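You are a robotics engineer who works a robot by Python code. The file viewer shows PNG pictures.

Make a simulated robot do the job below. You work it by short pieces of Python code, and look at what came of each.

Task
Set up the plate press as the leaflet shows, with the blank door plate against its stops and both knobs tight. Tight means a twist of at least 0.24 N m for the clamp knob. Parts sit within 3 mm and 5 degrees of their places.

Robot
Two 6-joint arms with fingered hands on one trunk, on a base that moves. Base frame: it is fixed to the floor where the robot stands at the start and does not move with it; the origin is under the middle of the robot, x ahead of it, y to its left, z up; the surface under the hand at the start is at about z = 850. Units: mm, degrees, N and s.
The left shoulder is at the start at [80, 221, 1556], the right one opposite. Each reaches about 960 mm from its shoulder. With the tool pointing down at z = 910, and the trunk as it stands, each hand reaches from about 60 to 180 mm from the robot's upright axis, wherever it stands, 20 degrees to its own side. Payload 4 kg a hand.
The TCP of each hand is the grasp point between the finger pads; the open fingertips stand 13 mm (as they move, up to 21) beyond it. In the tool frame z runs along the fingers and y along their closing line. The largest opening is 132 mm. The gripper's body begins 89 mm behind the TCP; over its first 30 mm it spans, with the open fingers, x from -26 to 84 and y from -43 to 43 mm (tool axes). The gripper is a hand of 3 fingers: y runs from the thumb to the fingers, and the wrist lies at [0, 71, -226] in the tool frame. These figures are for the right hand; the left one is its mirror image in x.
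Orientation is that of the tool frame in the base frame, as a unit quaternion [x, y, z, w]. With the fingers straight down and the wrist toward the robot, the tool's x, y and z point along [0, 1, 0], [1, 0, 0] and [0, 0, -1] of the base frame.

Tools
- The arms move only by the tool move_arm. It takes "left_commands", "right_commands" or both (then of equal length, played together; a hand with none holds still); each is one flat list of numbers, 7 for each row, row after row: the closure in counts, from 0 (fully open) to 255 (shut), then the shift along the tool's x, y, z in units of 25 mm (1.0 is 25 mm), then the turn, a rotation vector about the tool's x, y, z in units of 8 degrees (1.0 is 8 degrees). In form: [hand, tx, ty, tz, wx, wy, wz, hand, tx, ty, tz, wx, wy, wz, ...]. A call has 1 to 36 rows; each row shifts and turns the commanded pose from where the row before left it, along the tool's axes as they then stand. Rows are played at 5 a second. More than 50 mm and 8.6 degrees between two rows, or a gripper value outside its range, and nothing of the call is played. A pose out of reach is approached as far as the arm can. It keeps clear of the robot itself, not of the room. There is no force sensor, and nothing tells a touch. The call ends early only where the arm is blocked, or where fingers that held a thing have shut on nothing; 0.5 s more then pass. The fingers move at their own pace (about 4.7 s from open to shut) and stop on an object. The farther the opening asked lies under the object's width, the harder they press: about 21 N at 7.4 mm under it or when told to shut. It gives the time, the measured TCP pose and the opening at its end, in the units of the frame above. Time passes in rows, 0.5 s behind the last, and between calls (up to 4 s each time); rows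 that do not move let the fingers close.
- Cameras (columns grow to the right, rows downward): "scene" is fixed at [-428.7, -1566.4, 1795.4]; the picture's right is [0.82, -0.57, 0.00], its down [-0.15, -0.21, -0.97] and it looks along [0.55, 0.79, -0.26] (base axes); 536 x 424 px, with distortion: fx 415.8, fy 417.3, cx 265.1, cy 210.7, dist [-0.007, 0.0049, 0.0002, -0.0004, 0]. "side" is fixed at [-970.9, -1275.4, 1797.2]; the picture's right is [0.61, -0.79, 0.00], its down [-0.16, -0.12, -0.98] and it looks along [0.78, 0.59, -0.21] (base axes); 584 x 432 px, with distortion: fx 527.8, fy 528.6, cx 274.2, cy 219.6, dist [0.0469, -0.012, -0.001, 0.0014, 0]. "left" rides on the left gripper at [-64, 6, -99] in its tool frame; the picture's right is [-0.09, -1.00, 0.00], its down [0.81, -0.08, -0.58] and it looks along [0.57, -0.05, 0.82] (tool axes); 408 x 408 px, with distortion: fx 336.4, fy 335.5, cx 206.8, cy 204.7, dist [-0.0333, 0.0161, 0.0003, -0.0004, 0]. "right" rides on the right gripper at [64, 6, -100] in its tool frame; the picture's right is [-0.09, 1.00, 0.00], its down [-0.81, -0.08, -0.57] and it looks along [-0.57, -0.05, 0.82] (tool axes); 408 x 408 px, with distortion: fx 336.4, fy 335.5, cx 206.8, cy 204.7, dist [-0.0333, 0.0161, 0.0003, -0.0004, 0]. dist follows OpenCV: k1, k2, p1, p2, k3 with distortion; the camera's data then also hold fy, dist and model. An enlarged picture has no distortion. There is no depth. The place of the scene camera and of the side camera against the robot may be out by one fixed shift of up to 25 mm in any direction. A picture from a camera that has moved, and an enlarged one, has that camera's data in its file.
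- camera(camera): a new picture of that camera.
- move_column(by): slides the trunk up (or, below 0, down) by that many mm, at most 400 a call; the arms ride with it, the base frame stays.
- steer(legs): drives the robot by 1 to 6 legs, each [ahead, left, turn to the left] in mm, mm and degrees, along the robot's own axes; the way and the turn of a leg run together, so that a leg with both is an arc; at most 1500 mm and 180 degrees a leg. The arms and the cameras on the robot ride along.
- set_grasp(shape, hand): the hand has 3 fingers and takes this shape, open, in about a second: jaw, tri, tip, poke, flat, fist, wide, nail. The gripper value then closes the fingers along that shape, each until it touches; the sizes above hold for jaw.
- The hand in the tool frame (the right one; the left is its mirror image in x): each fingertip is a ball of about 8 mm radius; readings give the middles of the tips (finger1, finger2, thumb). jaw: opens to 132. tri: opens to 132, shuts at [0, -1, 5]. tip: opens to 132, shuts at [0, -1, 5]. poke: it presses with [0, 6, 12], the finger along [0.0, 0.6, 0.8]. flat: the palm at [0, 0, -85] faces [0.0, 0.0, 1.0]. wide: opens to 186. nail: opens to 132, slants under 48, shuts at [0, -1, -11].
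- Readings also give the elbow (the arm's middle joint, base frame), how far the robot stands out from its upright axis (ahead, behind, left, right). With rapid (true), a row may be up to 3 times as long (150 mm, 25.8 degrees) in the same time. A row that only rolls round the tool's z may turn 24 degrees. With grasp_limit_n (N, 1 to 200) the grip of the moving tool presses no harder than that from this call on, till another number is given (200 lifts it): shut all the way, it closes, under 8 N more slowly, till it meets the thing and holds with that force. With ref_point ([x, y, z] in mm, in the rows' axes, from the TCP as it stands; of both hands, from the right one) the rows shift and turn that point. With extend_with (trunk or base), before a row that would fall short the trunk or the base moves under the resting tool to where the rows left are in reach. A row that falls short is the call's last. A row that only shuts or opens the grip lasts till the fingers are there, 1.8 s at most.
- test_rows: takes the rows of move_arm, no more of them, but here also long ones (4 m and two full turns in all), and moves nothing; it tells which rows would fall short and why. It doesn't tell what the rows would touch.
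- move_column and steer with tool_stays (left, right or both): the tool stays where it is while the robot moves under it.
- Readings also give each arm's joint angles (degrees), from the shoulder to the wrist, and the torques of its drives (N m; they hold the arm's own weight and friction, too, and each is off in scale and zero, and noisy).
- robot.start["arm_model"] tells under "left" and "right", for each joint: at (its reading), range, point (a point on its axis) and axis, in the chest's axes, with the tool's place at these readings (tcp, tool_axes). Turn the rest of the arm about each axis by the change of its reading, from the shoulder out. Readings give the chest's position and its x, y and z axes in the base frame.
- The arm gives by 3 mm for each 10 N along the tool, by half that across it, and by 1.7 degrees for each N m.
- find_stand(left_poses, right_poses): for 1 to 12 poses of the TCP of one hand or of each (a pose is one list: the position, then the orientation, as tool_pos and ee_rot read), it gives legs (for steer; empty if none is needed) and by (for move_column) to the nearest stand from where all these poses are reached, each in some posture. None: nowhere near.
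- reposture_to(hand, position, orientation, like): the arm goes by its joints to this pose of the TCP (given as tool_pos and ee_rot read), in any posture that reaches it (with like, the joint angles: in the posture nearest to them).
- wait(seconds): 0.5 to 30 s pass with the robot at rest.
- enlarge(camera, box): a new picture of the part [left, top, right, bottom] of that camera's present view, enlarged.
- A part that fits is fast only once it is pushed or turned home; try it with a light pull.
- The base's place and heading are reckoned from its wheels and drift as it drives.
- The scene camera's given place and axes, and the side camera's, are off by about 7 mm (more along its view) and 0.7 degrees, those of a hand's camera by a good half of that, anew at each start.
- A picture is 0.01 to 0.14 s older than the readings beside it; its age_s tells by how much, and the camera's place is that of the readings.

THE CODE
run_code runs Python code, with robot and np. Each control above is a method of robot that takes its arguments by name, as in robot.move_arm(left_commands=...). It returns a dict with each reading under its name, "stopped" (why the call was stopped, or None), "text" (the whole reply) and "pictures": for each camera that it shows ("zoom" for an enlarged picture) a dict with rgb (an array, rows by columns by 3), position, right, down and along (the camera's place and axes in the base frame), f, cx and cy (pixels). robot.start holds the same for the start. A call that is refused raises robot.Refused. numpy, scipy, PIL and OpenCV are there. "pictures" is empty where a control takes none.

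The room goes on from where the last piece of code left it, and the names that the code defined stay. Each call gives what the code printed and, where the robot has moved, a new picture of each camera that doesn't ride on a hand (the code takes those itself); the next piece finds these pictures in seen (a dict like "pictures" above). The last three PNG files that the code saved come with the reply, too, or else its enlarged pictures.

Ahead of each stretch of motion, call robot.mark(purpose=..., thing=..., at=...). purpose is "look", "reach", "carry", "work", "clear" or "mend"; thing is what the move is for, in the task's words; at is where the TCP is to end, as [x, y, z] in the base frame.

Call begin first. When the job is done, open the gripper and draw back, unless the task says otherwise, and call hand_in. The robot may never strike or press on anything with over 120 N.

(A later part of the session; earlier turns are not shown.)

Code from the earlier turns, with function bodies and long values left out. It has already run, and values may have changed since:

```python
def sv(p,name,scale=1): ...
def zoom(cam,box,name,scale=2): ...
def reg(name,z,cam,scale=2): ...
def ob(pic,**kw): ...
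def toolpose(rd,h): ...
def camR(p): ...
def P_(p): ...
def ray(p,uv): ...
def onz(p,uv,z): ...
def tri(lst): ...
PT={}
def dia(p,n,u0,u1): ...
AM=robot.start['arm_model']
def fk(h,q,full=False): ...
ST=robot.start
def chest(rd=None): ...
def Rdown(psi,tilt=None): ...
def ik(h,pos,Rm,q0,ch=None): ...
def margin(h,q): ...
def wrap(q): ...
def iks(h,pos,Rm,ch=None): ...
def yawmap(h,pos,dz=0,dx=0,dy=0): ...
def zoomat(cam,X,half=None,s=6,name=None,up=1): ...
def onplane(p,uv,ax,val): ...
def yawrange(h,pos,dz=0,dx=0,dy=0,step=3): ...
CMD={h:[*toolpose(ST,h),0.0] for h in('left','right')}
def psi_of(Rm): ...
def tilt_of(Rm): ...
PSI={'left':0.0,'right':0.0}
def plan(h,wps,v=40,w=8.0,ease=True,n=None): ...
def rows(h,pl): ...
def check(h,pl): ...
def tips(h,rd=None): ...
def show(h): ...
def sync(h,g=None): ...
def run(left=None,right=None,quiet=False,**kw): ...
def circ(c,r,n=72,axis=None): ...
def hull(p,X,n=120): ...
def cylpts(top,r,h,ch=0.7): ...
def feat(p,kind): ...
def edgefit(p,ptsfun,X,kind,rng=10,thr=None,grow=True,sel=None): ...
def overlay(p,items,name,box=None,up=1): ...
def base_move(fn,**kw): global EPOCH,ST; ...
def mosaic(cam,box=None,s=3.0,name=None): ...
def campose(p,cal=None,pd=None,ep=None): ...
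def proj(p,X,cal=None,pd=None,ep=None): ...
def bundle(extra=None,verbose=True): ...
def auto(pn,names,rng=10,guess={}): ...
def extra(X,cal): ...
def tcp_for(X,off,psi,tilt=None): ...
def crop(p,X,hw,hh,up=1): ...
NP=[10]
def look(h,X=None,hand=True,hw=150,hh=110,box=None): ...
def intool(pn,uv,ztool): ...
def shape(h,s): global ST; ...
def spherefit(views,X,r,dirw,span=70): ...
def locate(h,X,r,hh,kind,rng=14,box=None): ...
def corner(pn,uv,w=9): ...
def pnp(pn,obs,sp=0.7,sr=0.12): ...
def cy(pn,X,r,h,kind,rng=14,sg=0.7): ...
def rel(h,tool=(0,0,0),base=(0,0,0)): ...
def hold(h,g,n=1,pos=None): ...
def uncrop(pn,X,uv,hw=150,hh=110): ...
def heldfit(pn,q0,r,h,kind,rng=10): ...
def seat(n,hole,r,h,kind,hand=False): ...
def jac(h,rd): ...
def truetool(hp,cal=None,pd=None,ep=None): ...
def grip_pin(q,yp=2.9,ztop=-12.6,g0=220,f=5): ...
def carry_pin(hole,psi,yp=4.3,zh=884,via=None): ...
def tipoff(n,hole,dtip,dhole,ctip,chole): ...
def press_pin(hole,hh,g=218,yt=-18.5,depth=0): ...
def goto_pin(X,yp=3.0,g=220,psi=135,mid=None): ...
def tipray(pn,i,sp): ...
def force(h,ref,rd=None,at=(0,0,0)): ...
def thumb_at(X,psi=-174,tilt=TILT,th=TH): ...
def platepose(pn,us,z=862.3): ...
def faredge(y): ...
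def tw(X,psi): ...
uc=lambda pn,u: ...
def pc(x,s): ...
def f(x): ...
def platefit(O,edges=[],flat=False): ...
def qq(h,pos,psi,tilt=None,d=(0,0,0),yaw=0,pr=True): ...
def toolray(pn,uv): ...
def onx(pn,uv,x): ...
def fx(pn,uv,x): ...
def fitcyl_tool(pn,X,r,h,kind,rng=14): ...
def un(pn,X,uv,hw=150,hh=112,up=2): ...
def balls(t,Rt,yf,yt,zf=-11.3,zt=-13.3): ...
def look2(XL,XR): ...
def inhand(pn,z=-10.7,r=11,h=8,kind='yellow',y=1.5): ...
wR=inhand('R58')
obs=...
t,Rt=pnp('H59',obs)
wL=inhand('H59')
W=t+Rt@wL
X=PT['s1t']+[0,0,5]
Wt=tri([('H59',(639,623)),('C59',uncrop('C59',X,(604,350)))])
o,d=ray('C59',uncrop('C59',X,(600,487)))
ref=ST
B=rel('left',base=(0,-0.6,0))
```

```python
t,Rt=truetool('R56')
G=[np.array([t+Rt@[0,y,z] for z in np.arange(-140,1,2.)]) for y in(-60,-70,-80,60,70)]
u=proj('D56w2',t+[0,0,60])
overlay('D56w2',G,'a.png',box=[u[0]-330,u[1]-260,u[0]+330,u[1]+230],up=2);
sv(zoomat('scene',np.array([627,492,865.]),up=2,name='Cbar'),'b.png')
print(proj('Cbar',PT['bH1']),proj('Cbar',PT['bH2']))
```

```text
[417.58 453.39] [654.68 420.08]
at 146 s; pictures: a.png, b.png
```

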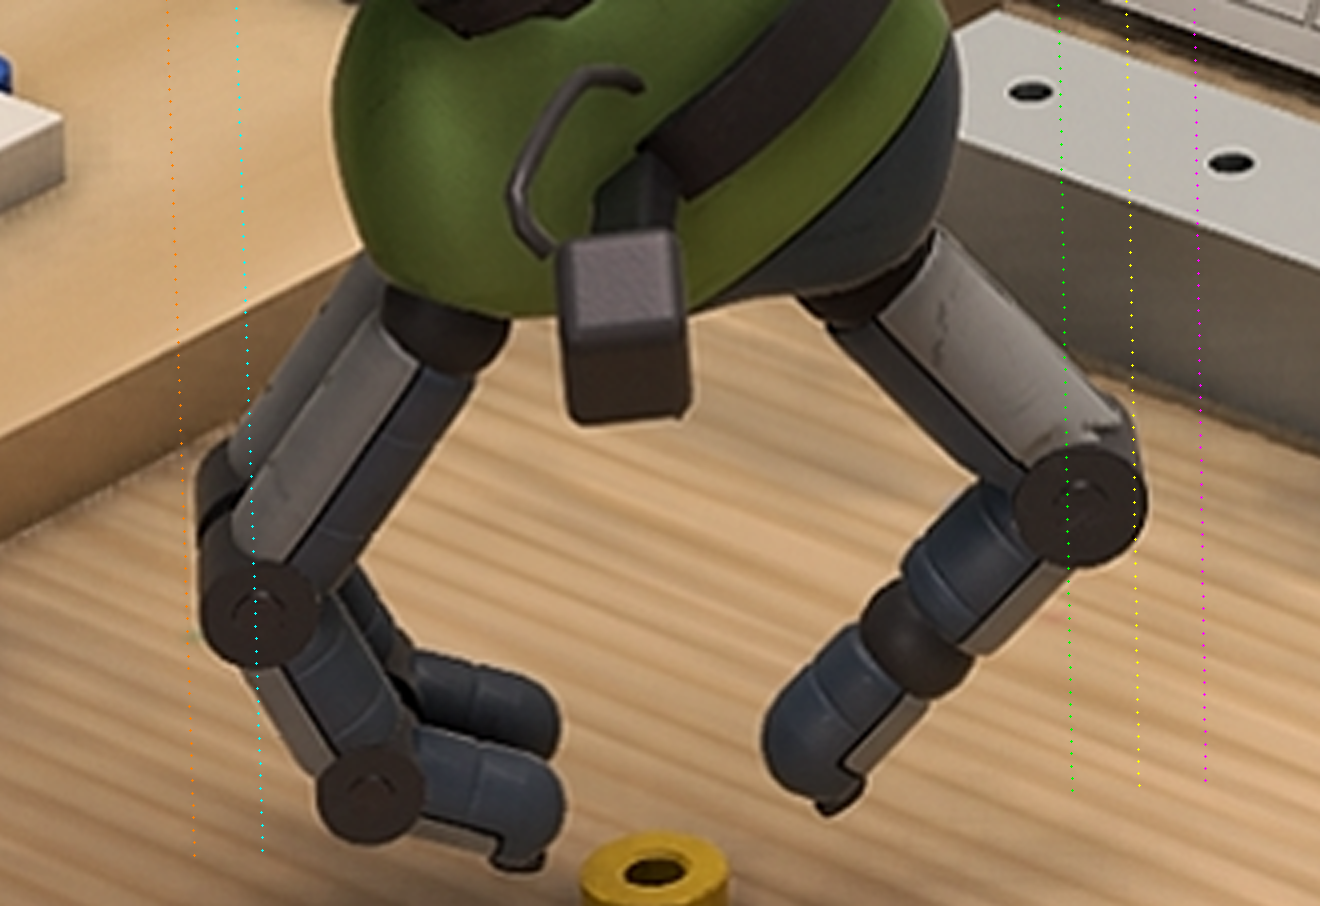

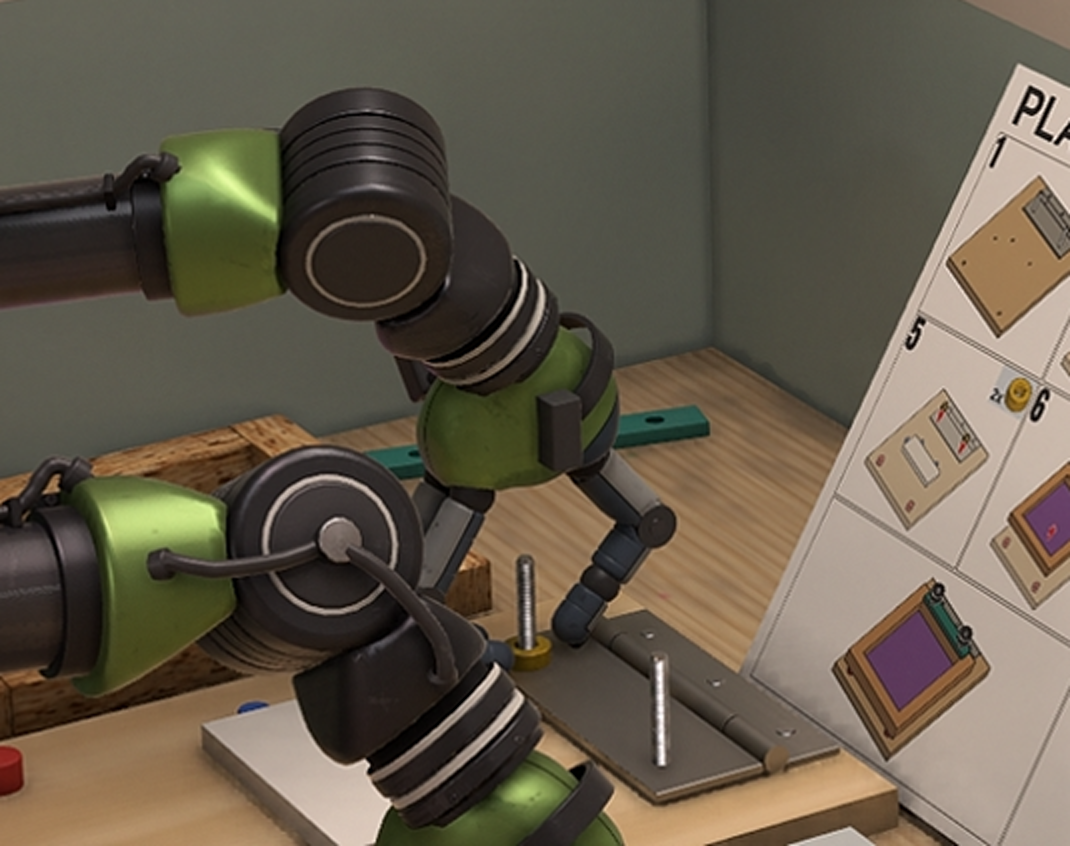

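```python
S1=np.array([484.3,230.7,923.]); S2=np.array([483.6,110.7,923.])
P0=CMD['left'][0].copy(); BC=(PT['bH1']+PT['bH2'])/2
TL=np.array([624.5,480,882.])
pl=plan('left',[(P0+[0,0,30],-178,203),(P0+[0,1,62],-176,203),(np.array([555,360,960.]),-140,200),(TL+[-6,-14,32],-108,199),(TL,-103.2,199)],v=36)
T=tcp_for(S2+[0,0,7+8],wR,135); P1=CMD['right'][0].copy()
pr=plan('right',[(P1+[2,3,40],135),(np.r_[P1[:2]*0.55+T[:2]*0.45,945],135),(T+[-12,-14,14],135),(T,135)],n=len(pl)-1)
pr=hold('right',255,2)+pr
check('left',pl); check('right',pr)
robot.mark(purpose='carry',thing='right yellow washer',at=[float(x) for x in T])
run(left=pl,right=pr); n=look('right',S2+[0,0,5])
```

```text
left rows 14 margins [24 23 24 28 31 34 36 34 33 33 33 34 36 37] q end [   2.04   25.      0.     61.97  -39.34  -77.97 -100.  ]
every row is in reach
right rows 15 margins [29 29 27 23 20 20 21 23 26 26 25 23 23 24 25] q end [ -30.27    5.41    0.     96.88  -38.37  -90.35 -109.08]
every row is in reach
left t 149.4 pos [625.8 480.7 879.7] err [ 1.3  0.7 -2.3] psi -103.67 tilt [ 0.11 -0.01] w 28.2 tips [[-12.8, 21.6, -10.1], [12.0, 21.9, -10.7], [-0.5, -23.5, -12.4]] 
   q [2.0, 24.0, 0.0, 63.9, -39.3, -78.2, -100.8] tau [-2.97, 13.3, 0.79, 4.97, -0.61, 0.01, -0.24] chest [3.6, 173.2, 1485.6]
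right t 149.4 pos [485.3 111.5 926.6] err [-0.09  1.87 -0.7 ] psi 135.18 tilt [-0.06 -0.15] w 14.5 tips [[11.8, 14.9, -11.1], [-12.3, 14.4, -11.0], [0.4, -16.3, -12.7]] 
   q [-30.9, 4.5, 0.0, 98.4, -38.8, -90.8, -109.1] tau [0.38, 11.74, -0.57, 6.99, -0.52, 0.07, -0.05] chest [3.6, 173.2, 1485.6]
  >> left joints allow a turn about the tool's z of: [60.0, -80.0]
  >> right joints allow a turn about the tool's z of: [40.0, -60.0]
pictures 62
at 149 s; pictures: scene, side, a.png, b.png, c.png
```

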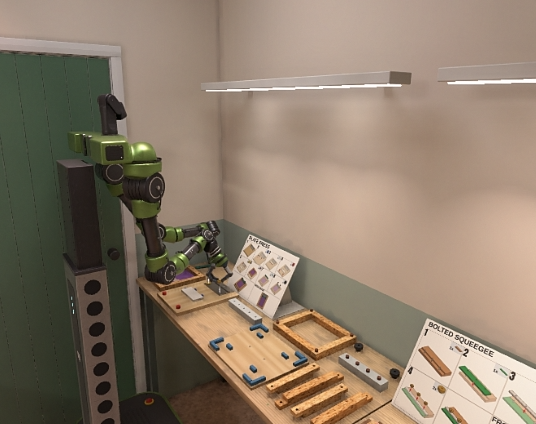

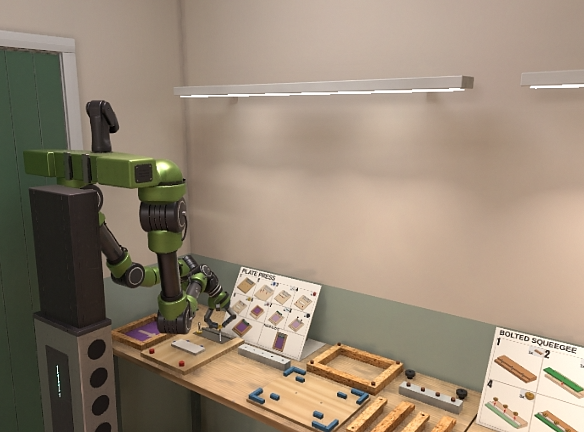

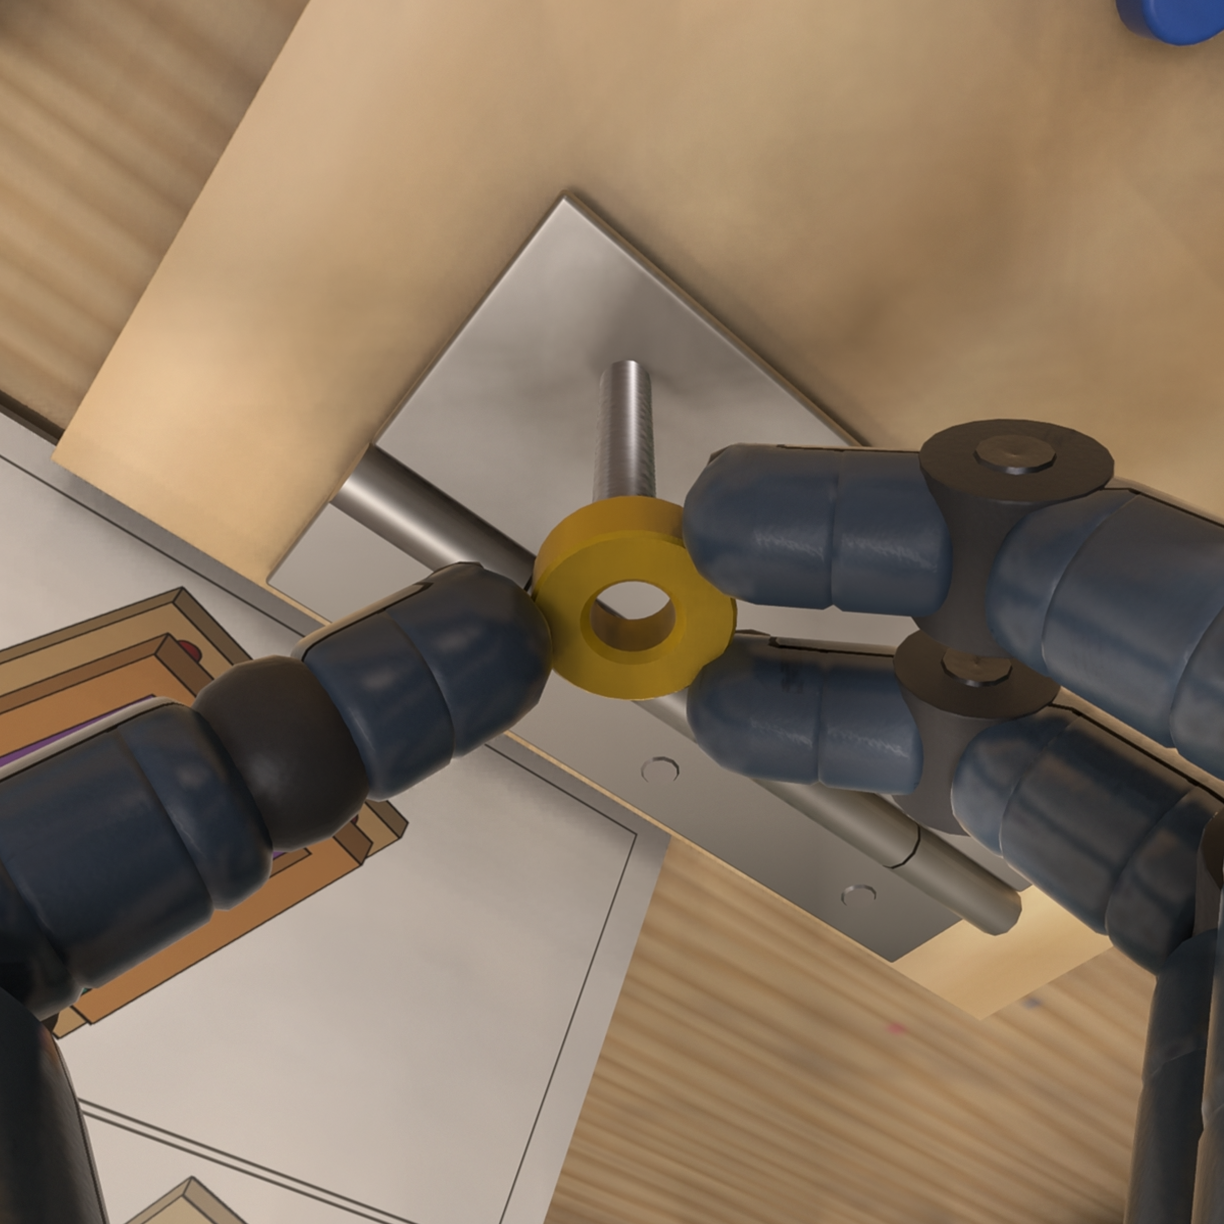

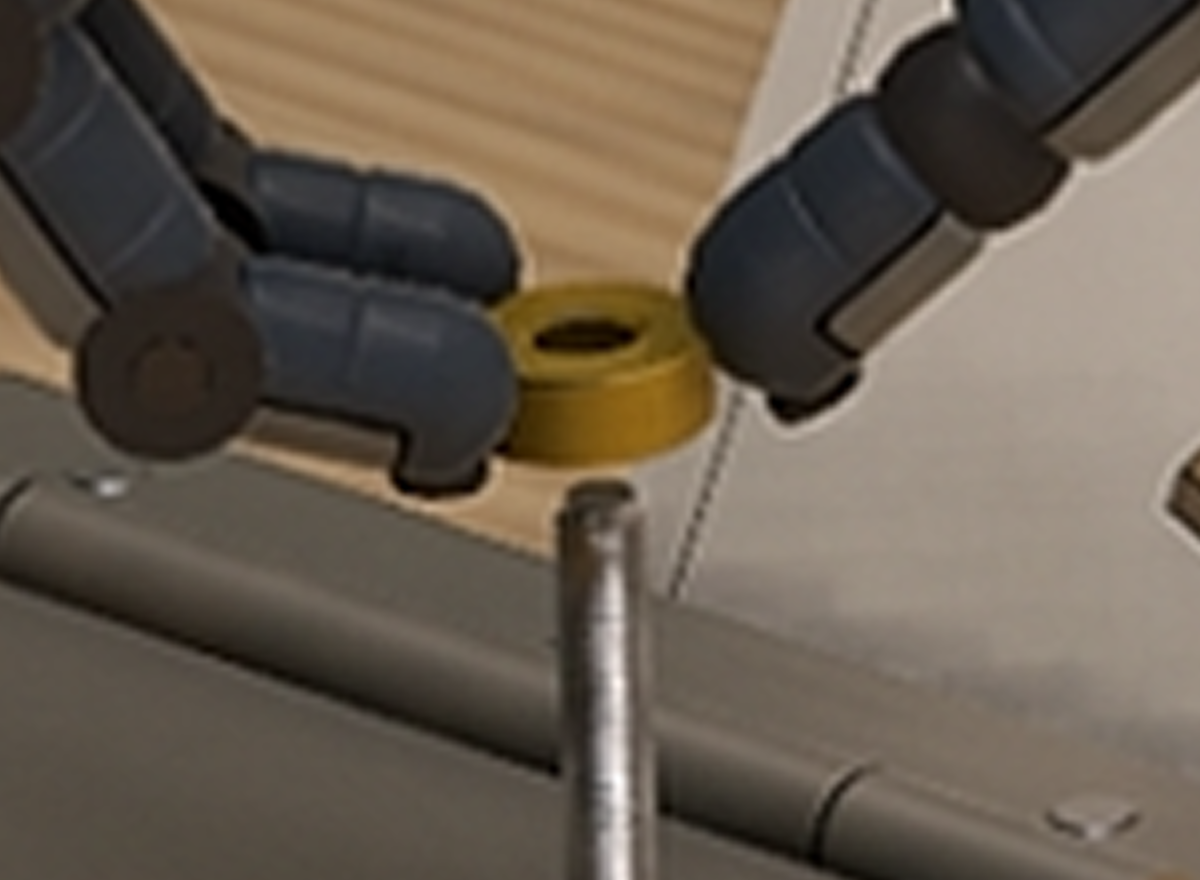

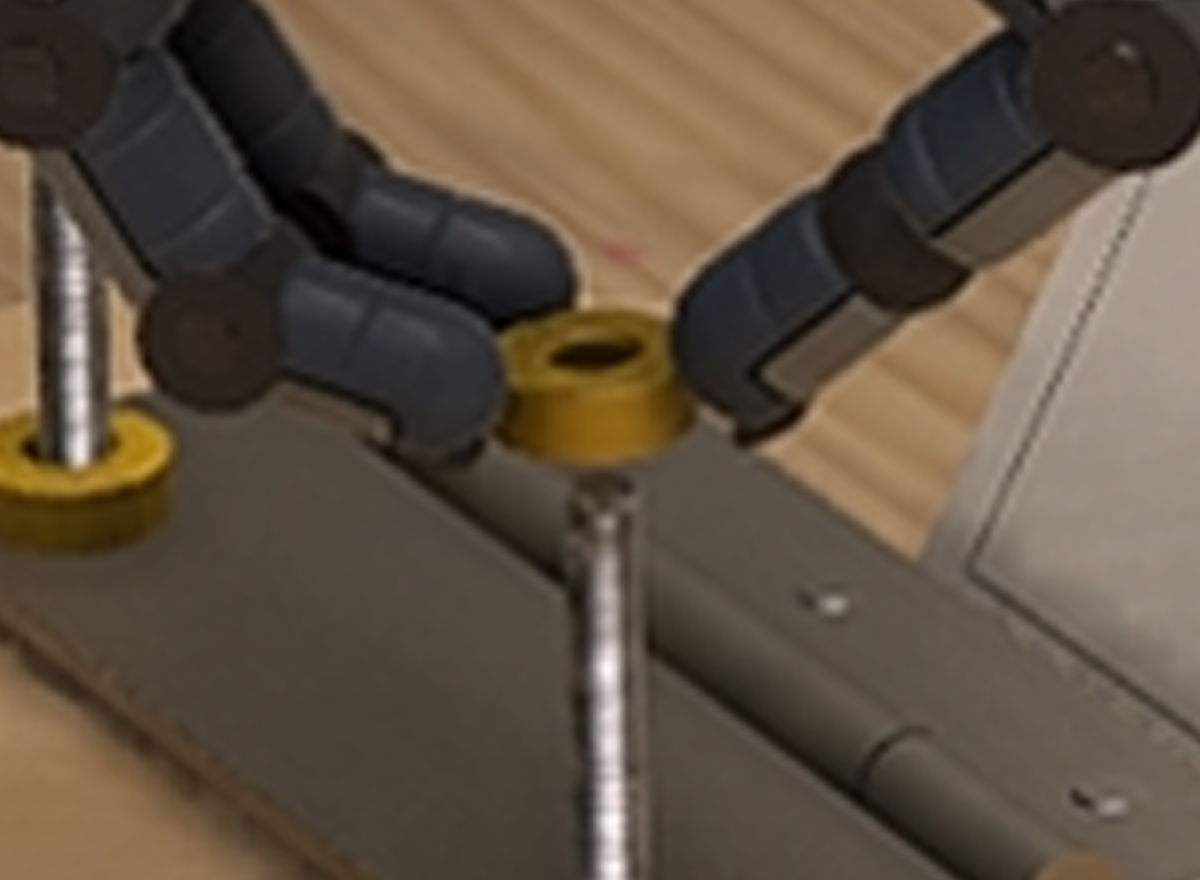

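```python
X=S2+[0,0,5]
obs=[(np.r_[S2[:2],874],(626,384),1.5),(PT['sc1'],(858,896),2),(PT['sc2'],(660,769),2),(PT['bFR'],(52,460),2),(PT['bFL'],(982,1020),2),(PT['dot1'],(897,1028),3)]
t,Rt=pnp('H62',obs,sp=1.5)
wR=inhand('H62'); W=t+Rt@wR
rW=[('H62',(633,621)),('D62',uncrop('D62',X,(587,331))),('C62',uncrop('C62',X,(595,351)))]
print('washer',tri(rW),tri(rW[1:]),W)
rS=[('D62',uncrop('D62',X,(599,493))),('C62',uncrop('C62',X,(602,487)))]
print('stud',tri(rS),[onz(p,u,923) for p,u in rS], onz('H62',(626,384),874))
print(ST['robot x, y, heading'])
```

```text
pnp H62 pd [ 0.04 -0.66 -0.46  0.03 -0.02  0.02] res [ 0.4   0.5   0.68 -1.34 -0.87  0.68 -0.51 -0.91 -0.31  0.33  0.59 -0.36] 
  true tool [484.94 110.51 927.87] minus reading [-0.36 -0.99  1.27] psi 135.22 [-0.13 -0.11]
H62 X [483.23 111.38 938.57] dr -1.78 inl 73 tool [  0.59   1.8  -10.7 ] t [484.94 110.51 927.87]
washer [483.33 111.61 937.9 ] [484.01 112.51 937.44] [483.23 111.38 938.57]
stud [483.88 111.43 922.84] [array([484.  , 111.59, 923.  ]), array([483.45, 110.64, 923.  ])] [483.58 110.6  874.  ]
[2.6, 170.5, -0.1]
at 149 s; pictures: none, as the robot has not moved
```

```python
ref=ST; B=rel('right',base=(0.15,-0.95,0))
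run(right=sum([hold('right',255,1,B-[0,0,z]) for z in(2,5.5,9,13,18)],[])); print(force('right',ref))
n=look('right',S2,box=[130,130,290,290])
```

```text
right t 150.9 pos [485.3 109.  909.2] err [-0.24  0.32 -0.1 ] psi 135.18 tilt [-0.06 -0.15] w 14.5 tips [[11.8, 14.9, -11.1], [-12.3, 14.4, -11.0], [0.4, -16.3, -12.7]] 
   q [-30.6, 4.2, 0.0, 95.8, -38.7, -88.3, -107.4] tau [0.73, 11.46, -0.5, 6.92, -0.64, 0.07, -0.07] chest [3.8, 173.3, 1485.6]
  >> right joints allow a turn about the tool's z of: [40.0, -60.0]
[-0.31  0.59  0.29]
pictures 63
at 151 s; pictures: scene, side, a.png, b.png, c.png
```

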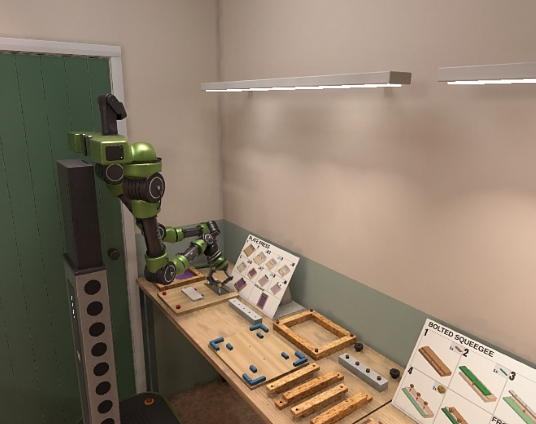

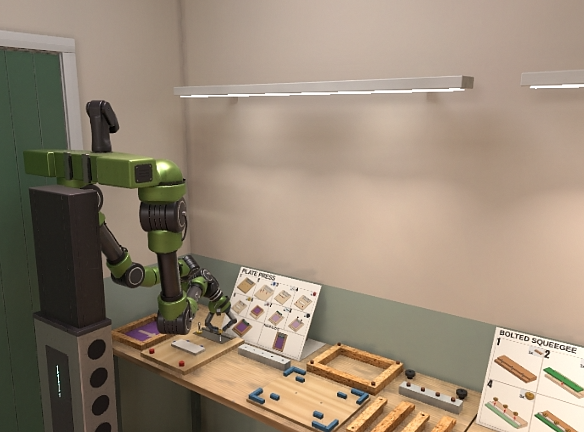

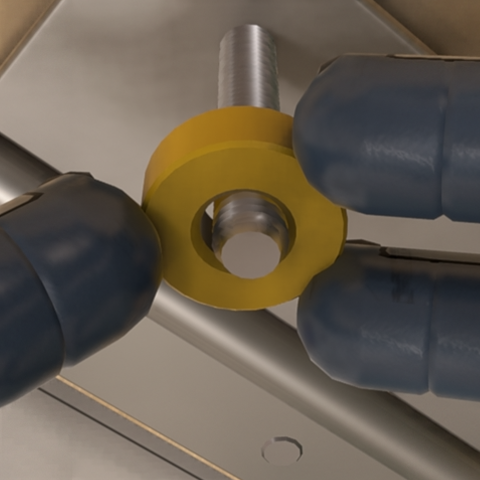

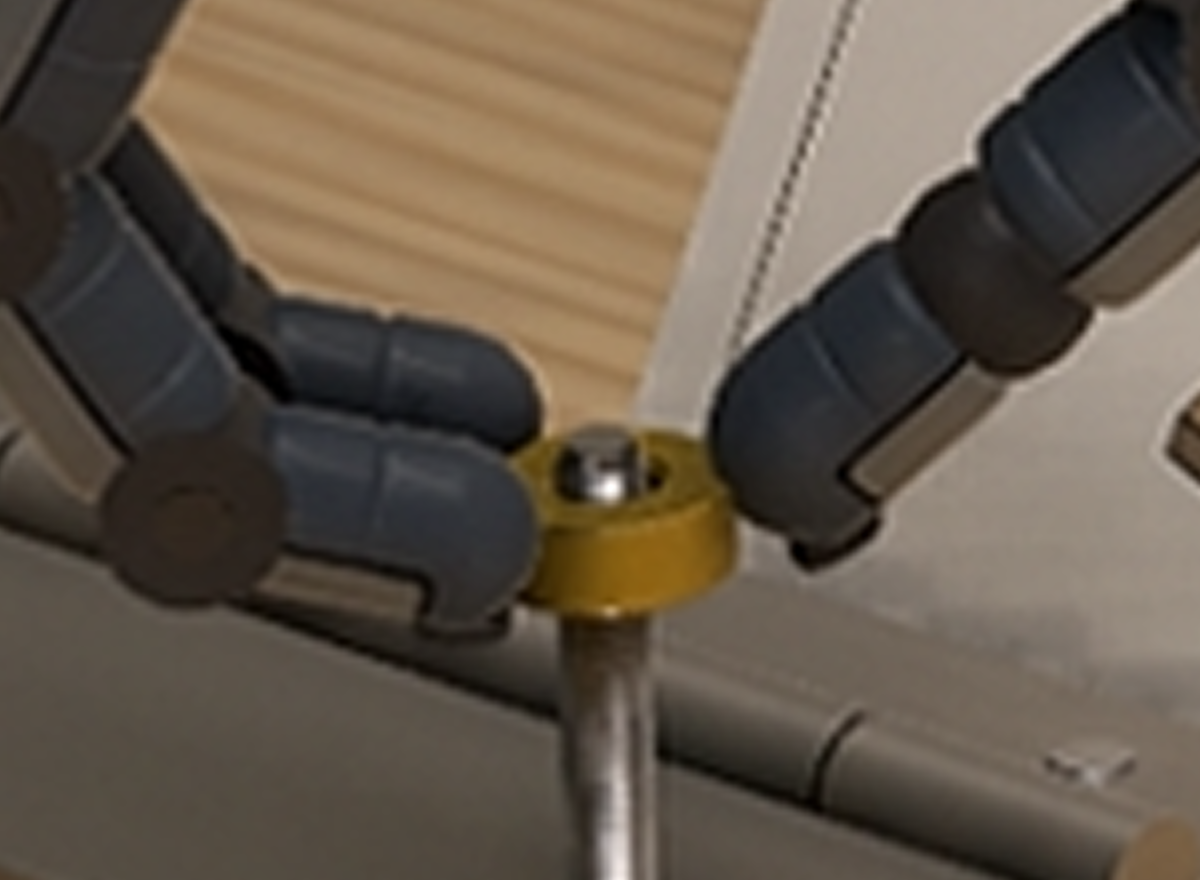

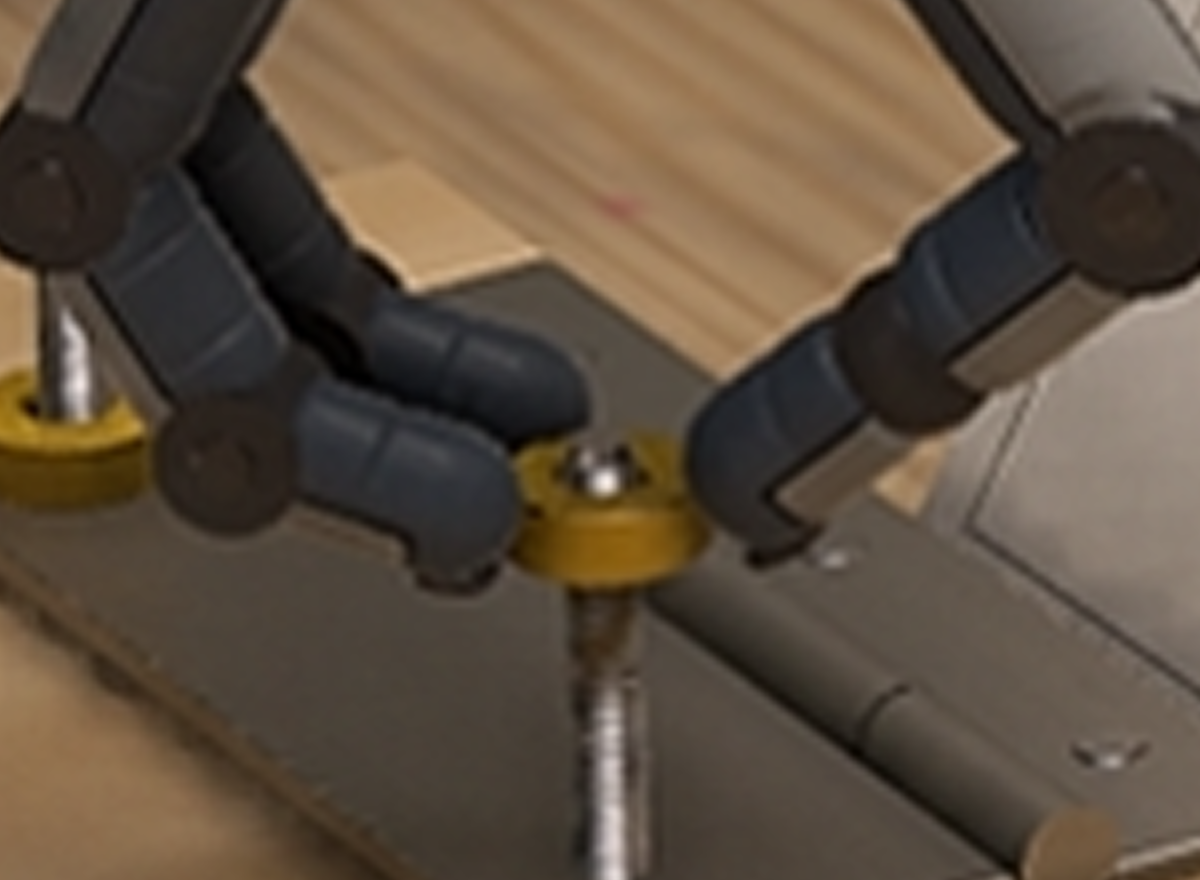

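```python
B=rel('right',(0,0.5,0))
run(right=sum([hold('right',255,1,B-[0,0,z]) for z in(5,14,24,32,37,37)],[])+hold('right',203,1,B-[0,0,37]))
sv(mosaic('right',s=3,name='R64'),'a.png')
P0=CMD['right'][0].copy()
robot.mark(purpose='clear',thing='right yellow washer',at=[float(P0[0]-8),float(P0[1]+8),float(P0[2]+85)])
run(right=plan('right',[(P0+[0,0,55],135),(P0+[-8,8,85],130)],v=30))
sv(zoomat('side',np.array([400,330,870.]),up=2,name='D64'),'b.png'); sv(zoomat('scene',np.array([400,330,870.]),up=2,name='C64'),'c.png'); NP[0]=64
```

```text
right t 153.1 pos [484.2 110.7 872.3] err [-0.98  1.67  0.  ] psi 135.18 tilt [-0.06 -0.15] w 27.0 tips [[12.2, 21.6, -10.2], [-11.6, 21.1, -10.1], [-0.3, -21.8, -11.4]] 
   q [-30.7, 4.1, 0.0, 89.8, -39.0, -83.6, -103.5] tau [0.11, 11.35, -0.54, 7.26, -0.61, -0.06, -0.09] chest [3.7, 173.3, 1485.6]
  >> right joints allow a turn about the tool's z of: [50.0, -60.0]
right t 154.8 pos [476.8 116.8 957.3] err [-0.38 -0.23  0.  ] psi 129.99 tilt [ 0.25 -0.03] w 27.0 tips [[12.2, 22.0, -10.2], [-11.6, 21.9, -10.4], [0.1, -23.6, -11.9]] 
   q [-32.2, 5.6, 0.0, 102.3, -40.0, -98.6, -107.3] tau [-0.32, 11.34, -0.45, 7.07, -0.57, -0.11, -0.09] chest [3.8, 173.3, 1485.6]
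  >> right joints allow a turn about the tool's z of: [20.0, -60.0]
at 155 s; pictures: scene, side, a.png, b.png, c.png
```

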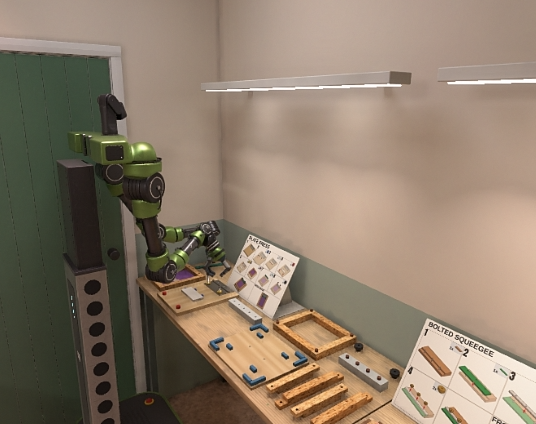

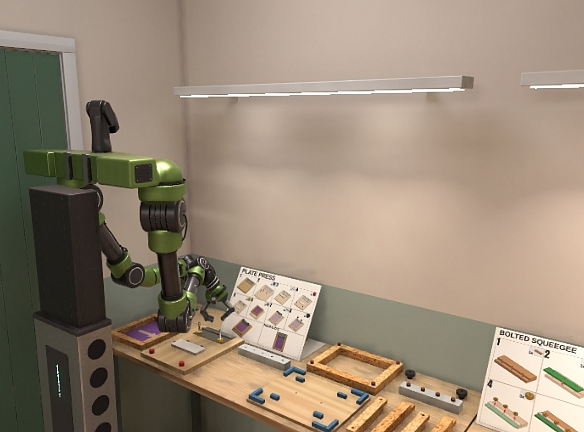

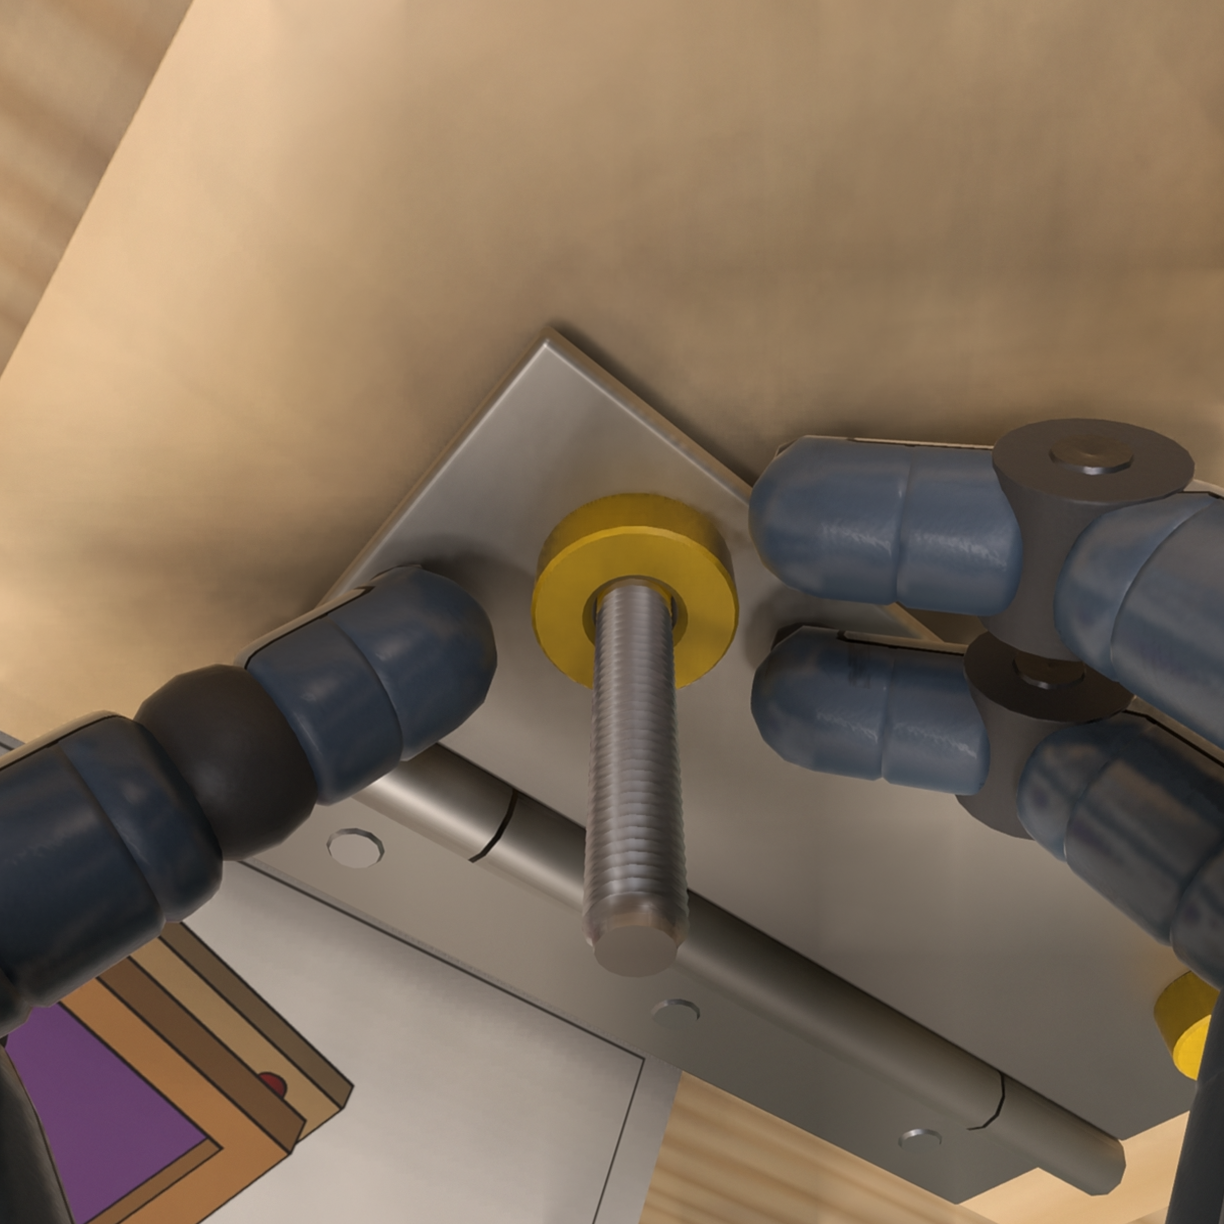

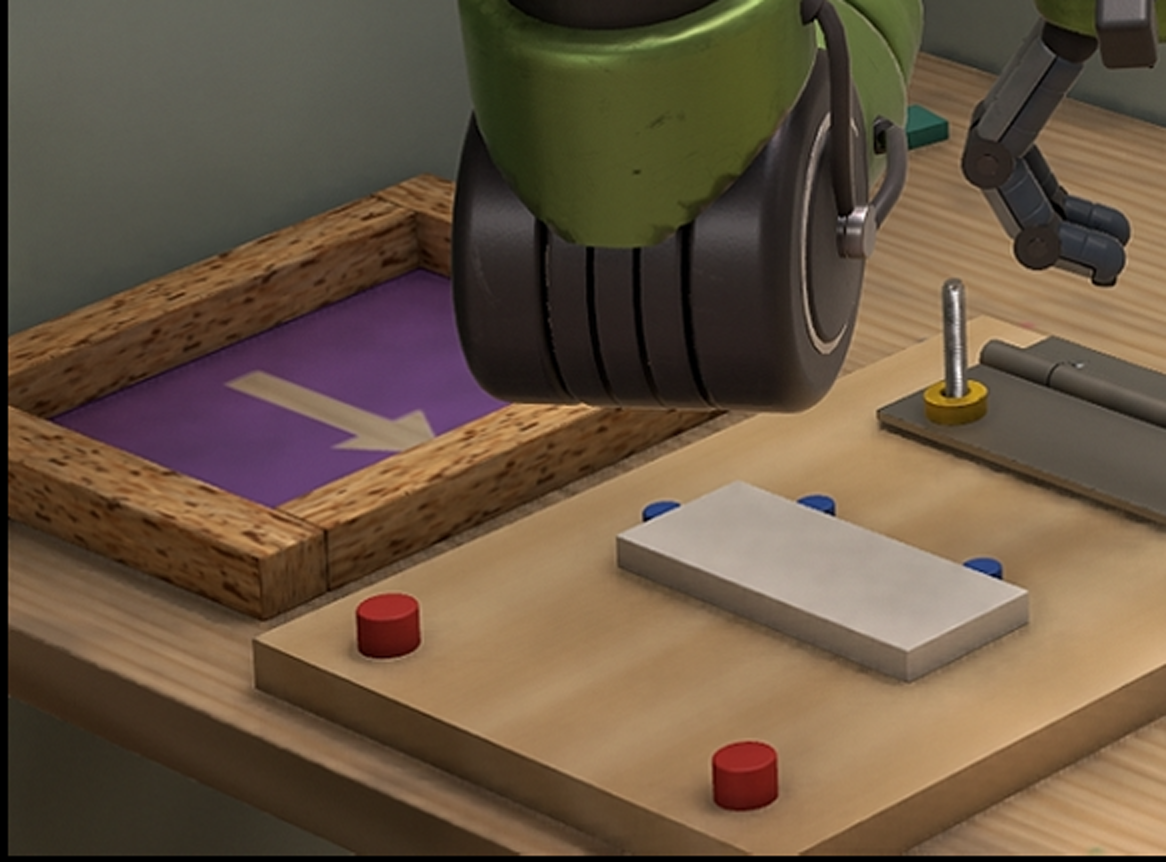

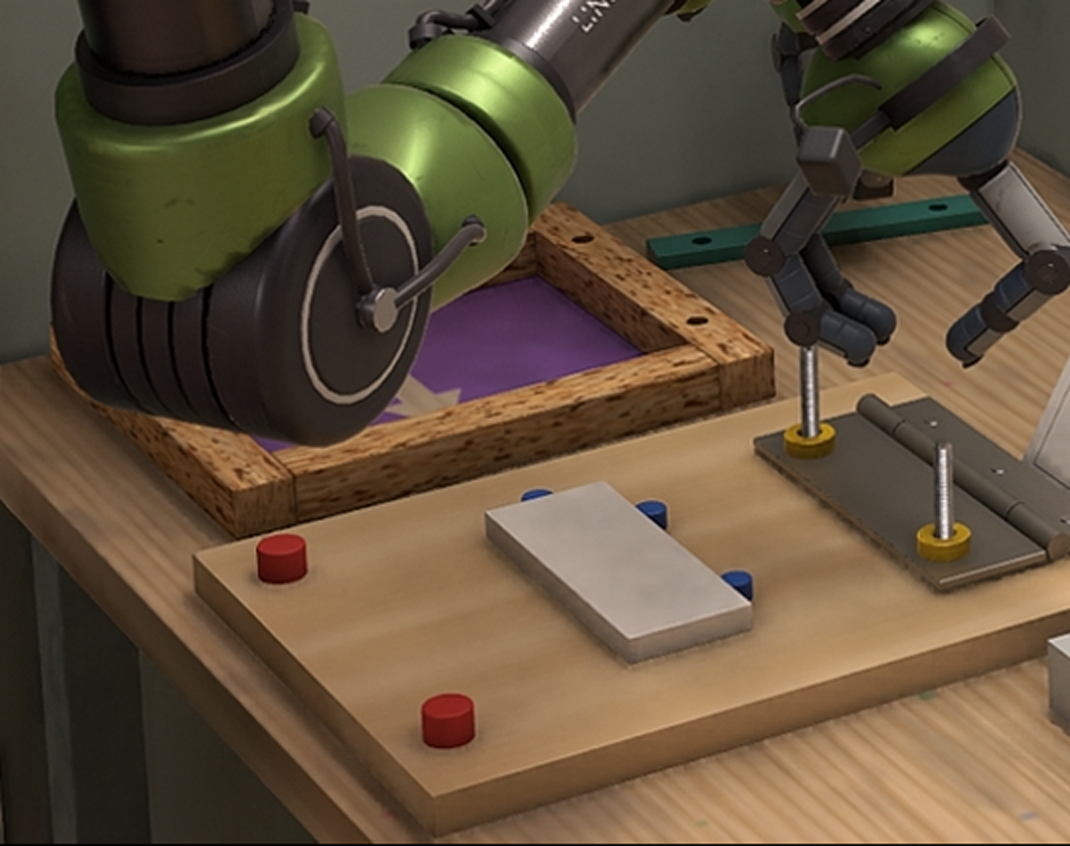

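```python
print('NR top',tri([('D64',(262,557)),('C64',(233,488))]),onz('D64',(262,557),874.3),onz('C64',(233,488),874.3))
print('NR bot',onz('D64',(262,618),850.3),onz('C64',(236,536),850.3))
print('FR',onz('C64',(773,348),874.3),onz('C64',(775,396),850.3))
print('holes',onz('C64',(582,239),874.3),onz('C64',(697,320),874.3))
print('inner NR',onz('D64',(277,507),874.3),'inner FR',onz('C64',(685,345),874.3),'FL',onz('D64',(427,176),874.3))
def spinplan(h,pos1,psi1,g,tilt1,A,zb=0,N=30,wid=62):
    """long wrist turn: the wrist goes straight, the hand leans outward half way"""
    p0,R0,g0=CMD[h]; psi0=PSI[h]; wv=np.array([0,71,-226.]); W0=p0+R0@wv; W1=np.array(pos1)+Rdown(psi1,tilt1)@wv
    c,C=chest(); sh=c+C@np.array(AM[h]['point'][0]); t0=tilt_of(R0)
    a=np.ones(N); a[0]=a[-1]=0.4; a[1]=a[-2]=0.8; S=np.cumsum(a)/a.sum(); out=[]
    def bump(s):
        W=W0+(W1-W0)*s; yaw=np.degrees(np.arctan2(*(W-sh)[1::-1])); return np.exp(-(wrap(psi0+(psi1-psi0)*s-yaw)/wid)**2),yaw
    for s in S:
        W=W0+(W1-W0)*s+[0,0,zb*np.sin(np.pi*s)]; psi=psi0+(psi1-psi0)*s; b,yaw=bump(s); b-=bump(0)[0]*(1-s)+bump(1)[0]*s
        tl=A*b*np.array([np.sin(np.radians(yaw)),-np.cos(np.radians(yaw)),0])+np.array(tilt1)*s+t0*(1-s)
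        Rm=Rdown(psi,tl); out.append((W-Rm@wv,Rm,g,psi))
    return out
def rowsize(h,pl):
    r=np.array(rows(h,pl)).reshape(-1,7); return np.linalg.norm(r[:,1:4],axis=1).max()*25,np.linalg.norm(r[:,4:],axis=1).max()*8
pr=spinplan('right',(390,349,900),-89.4,162,[9,0,0],19,zb=5,N=31)
print(rowsize('right',pr)); print(np.array([p[0] for p in pr])[::3]); check('right',pr)
```

```text
NR top [260.39 331.7  875.41] [261.36 332.93 874.3 ] [261.56 334.82 874.3 ]
NR bot [263.22 337.28 850.3 ] [262.75 338.01 850.3 ]
FR [520.74 336.96 874.3 ] [521.17 337.3  850.3 ]
holes [505.05 504.95 874.3 ] [506.57 385.48 874.3 ]
inner NR [289.53 360.04 874.3 ] inner FR [489.09 362.7  874.3 ] FL [516.73 551.65 874.3 ]
(np.float64(13.870267792323116), np.float64(7.803931973869431))
[[474.68 116.78 956.46]
 [457.87 122.11 949.41]
 [444.23 143.32 939.44]
 [433.77 177.79 929.32]
 [418.44 215.49 922.14]
 [394.01 246.97 918.29]
 [368.65 271.85 916.76]
 [354.93 295.18 915.04]
 [357.88 318.61 911.02]
 [373.89 338.8  905.1 ]
 [390.   349.   900.  ]]
right rows 31 margins [15 12  8  5  1 -2 -4 -6 -8 -8 -9 -8 -8 -7 -6 -5 -4 -2  1  4  7 11 16 20 25 30 36 41 46 50 47] q end [-42.94   6.84   0.    88.43  38.54 -63.39 124.72]
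right hand would fall short: row 6, 7, 8, 9, 10, 11, 12, 13, 14, 15, 16, 17, 18, 19, 20, 21, 22, 23, 24, 25, 26, 27, 28, 29, 30 (row 6: joint 5 at its end (1 is at the shoulder); short by 5.0 mm and 4.0 degrees; another posture of the arm reaches the last pose; with extend_with the robot looks for a place from which the rows are in reach)
at 155 s; pictures: scene, side
```

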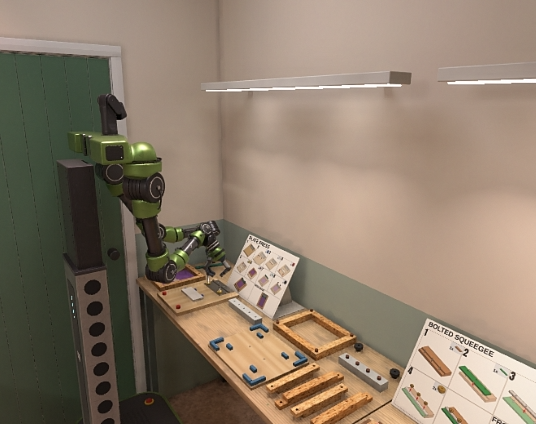

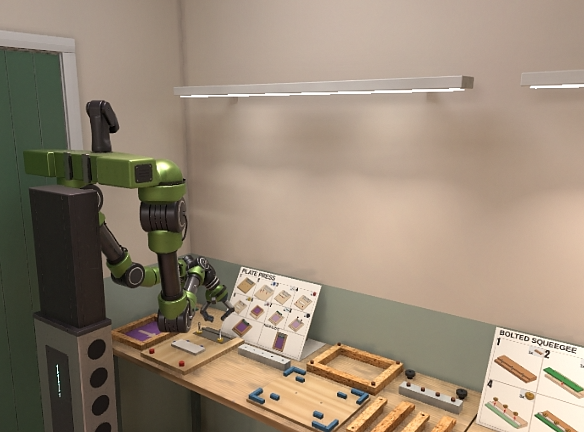

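```python
def handpts(h,w=132):
    s=1 if h=='right' else -1; o=w/2+16
    P=[[x,y,z] for x in(-20,0,20) for y,z in((o,13),(o-16,13),(max(o,66),-20),(max(o,70),-50),(45,-90),(45,-138))]
    P+=[[x,-y,z] for x in(-9,9) for y,z in((o,13),(o-16,13),(max(o,66),-20),(max(o,72),-50),(45,-90),(45,-138))]
    P+=[[s*x,y,z] for x in(55,84) for y in(-6,18) for z in(-89,-115)]
    return np.array(P,float)
def clear(h,pl,w):
    out=[]
    for i,(p,Rm,g,_) in enumerate(pl):
        P=handpts(h,w[i] if np.ndim(w) else w)@Rm.T+p
        ds=min(np.hypot(np.linalg.norm(P[:,:2]-S[:2],axis=1),np.maximum(0,P[:,2]-923)).min() for S in(S1,S2))
        dl=((565+(P[:,2]-850)*0.577-P[:,0])*0.866).min()
        out.append((ds,dl,P[:,2].min()))
    return np.round(np.array(out)).astype(int).T
pr=spinplan('right',(390,349,900),-89.4,162,[9,0,0],36,zb=12,N=31,wid=70)
print(rowsize('right',pr)); print(np.array([p[0] for p in pr])[::3]); check('right',pr); print(clear('right',pr,np.maximum(48,132-5*np.arange(31))))
```

```text
(np.float64(15.418593850773712), np.float64(8.3678229913911))
[[476.13 117.69 956.82]
 [471.75 131.11 951.97]
 [473.76 163.34 945.47]
 [476.21 207.81 941.6 ]
 [466.19 250.68 939.45]
 [438.29 281.   934.62]
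 [402.28 298.79 928.46]
 [375.11 311.97 923.14]
 [366.83 326.3  916.51]
 [376.16 340.81 907.48]
 [390.   349.   900.  ]]
right rows 31 margins [16 13 10  7  5  4  2  2  2  3  4  5  6  6  7  7  8  8  9 11 13 16 19 23 27 32 36 41 46 50 47] q end [-42.94   6.84   0.    88.43  38.54 -63.39 124.72]
every row is in reach
[[ 58  51  42  34  26  12   5  11  26  34  41  29  30  42  42  45  49  55  53  56  63  71  78  81  82  83  84  85  85  86  86]
 [ 75  82  90  97 102 106 106 101  96  94  92  93  95  99 104 112 121 131 140 150 155 158 161 162 162 161 159 157 153 149 146]
 [944 942 938 934 928 922 916 910 905 902 900 899 899 899 899 900 901 903 904 905 906 906 902 899 896 893 891 888 885 882 881]]
at 155 s; pictures: scene, side
```

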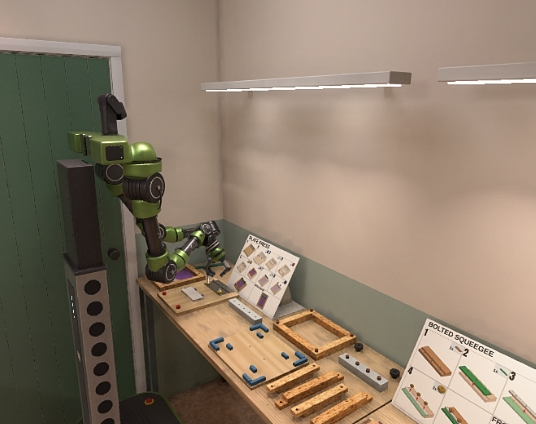

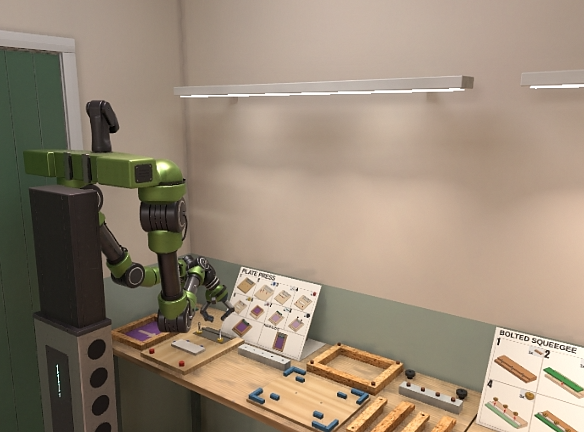

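```python
pr=spinplan('right',(390,349,902),-89.4,162,[9,0,0],48,zb=45,N=34,wid=70)
print(rowsize('right',pr)); print(np.array([p[0] for p in pr])[::3]); check('right',pr); print(clear('right',pr,np.maximum(48,132-5*np.arange(34))))
print([int(np.linalg.norm(tilt_of(p[1]))) for p in pr])
```

```text
(np.float64(16.839255444131815), np.float64(8.15137856911659))
[[476.95 118.06 958.21]
 [479.27 133.65 963.44]
 [490.11 167.37 968.81]
 [503.16 213.42 977.93]
 [504.81 259.19 987.75]
 [485.88 292.91 988.19]
 [449.44 310.83 977.24]
 [409.18 317.99 962.85]
 [380.67 323.41 949.11]
 [371.11 332.01 933.84]
 [378.16 342.49 915.98]
 [390.   349.   902.  ]]
right rows 34 margins [16 13 11  9  7  5  5  5  5  6  7  9 10 11 12 12 12 11 11 11 11 12 13 15 18 21 24 28 32 37 41 46 49 47] q end [-42.94   6.83   0.    88.76  38.44 -63.65 124.95]
every row is in reach
[[ 58  51  44  40  31  22  16  21  40  49  32  19  22  29  42  57  72  85  83  82  78  79  77  78  82  86  87  86  85  86  86  86  86  86]
 [ 75  81  88  94  98 100 101 101  99  96  95  95  96  98 101 106 112 119 126 134 143 153 160 163 166 168 168 168 166 163 160 156 151 147]
 [945 946 946 945 943 941 938 936 935 935 936 939 942 945 946 947 947 946 944 942 940 939 937 936 930 924 919 913 908 902 896 890 885 883]]
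[0, 2, 5, 9, 13, 17, 21, 26, 30, 34, 38, 41, 44, 45, 46, 45, 44, 41, 38, 35, 31, 28, 24, 21, 18, 15, 13, 11, 10, 9, 9, 9, 8, 9]
at 155 s; pictures: scene, side
```

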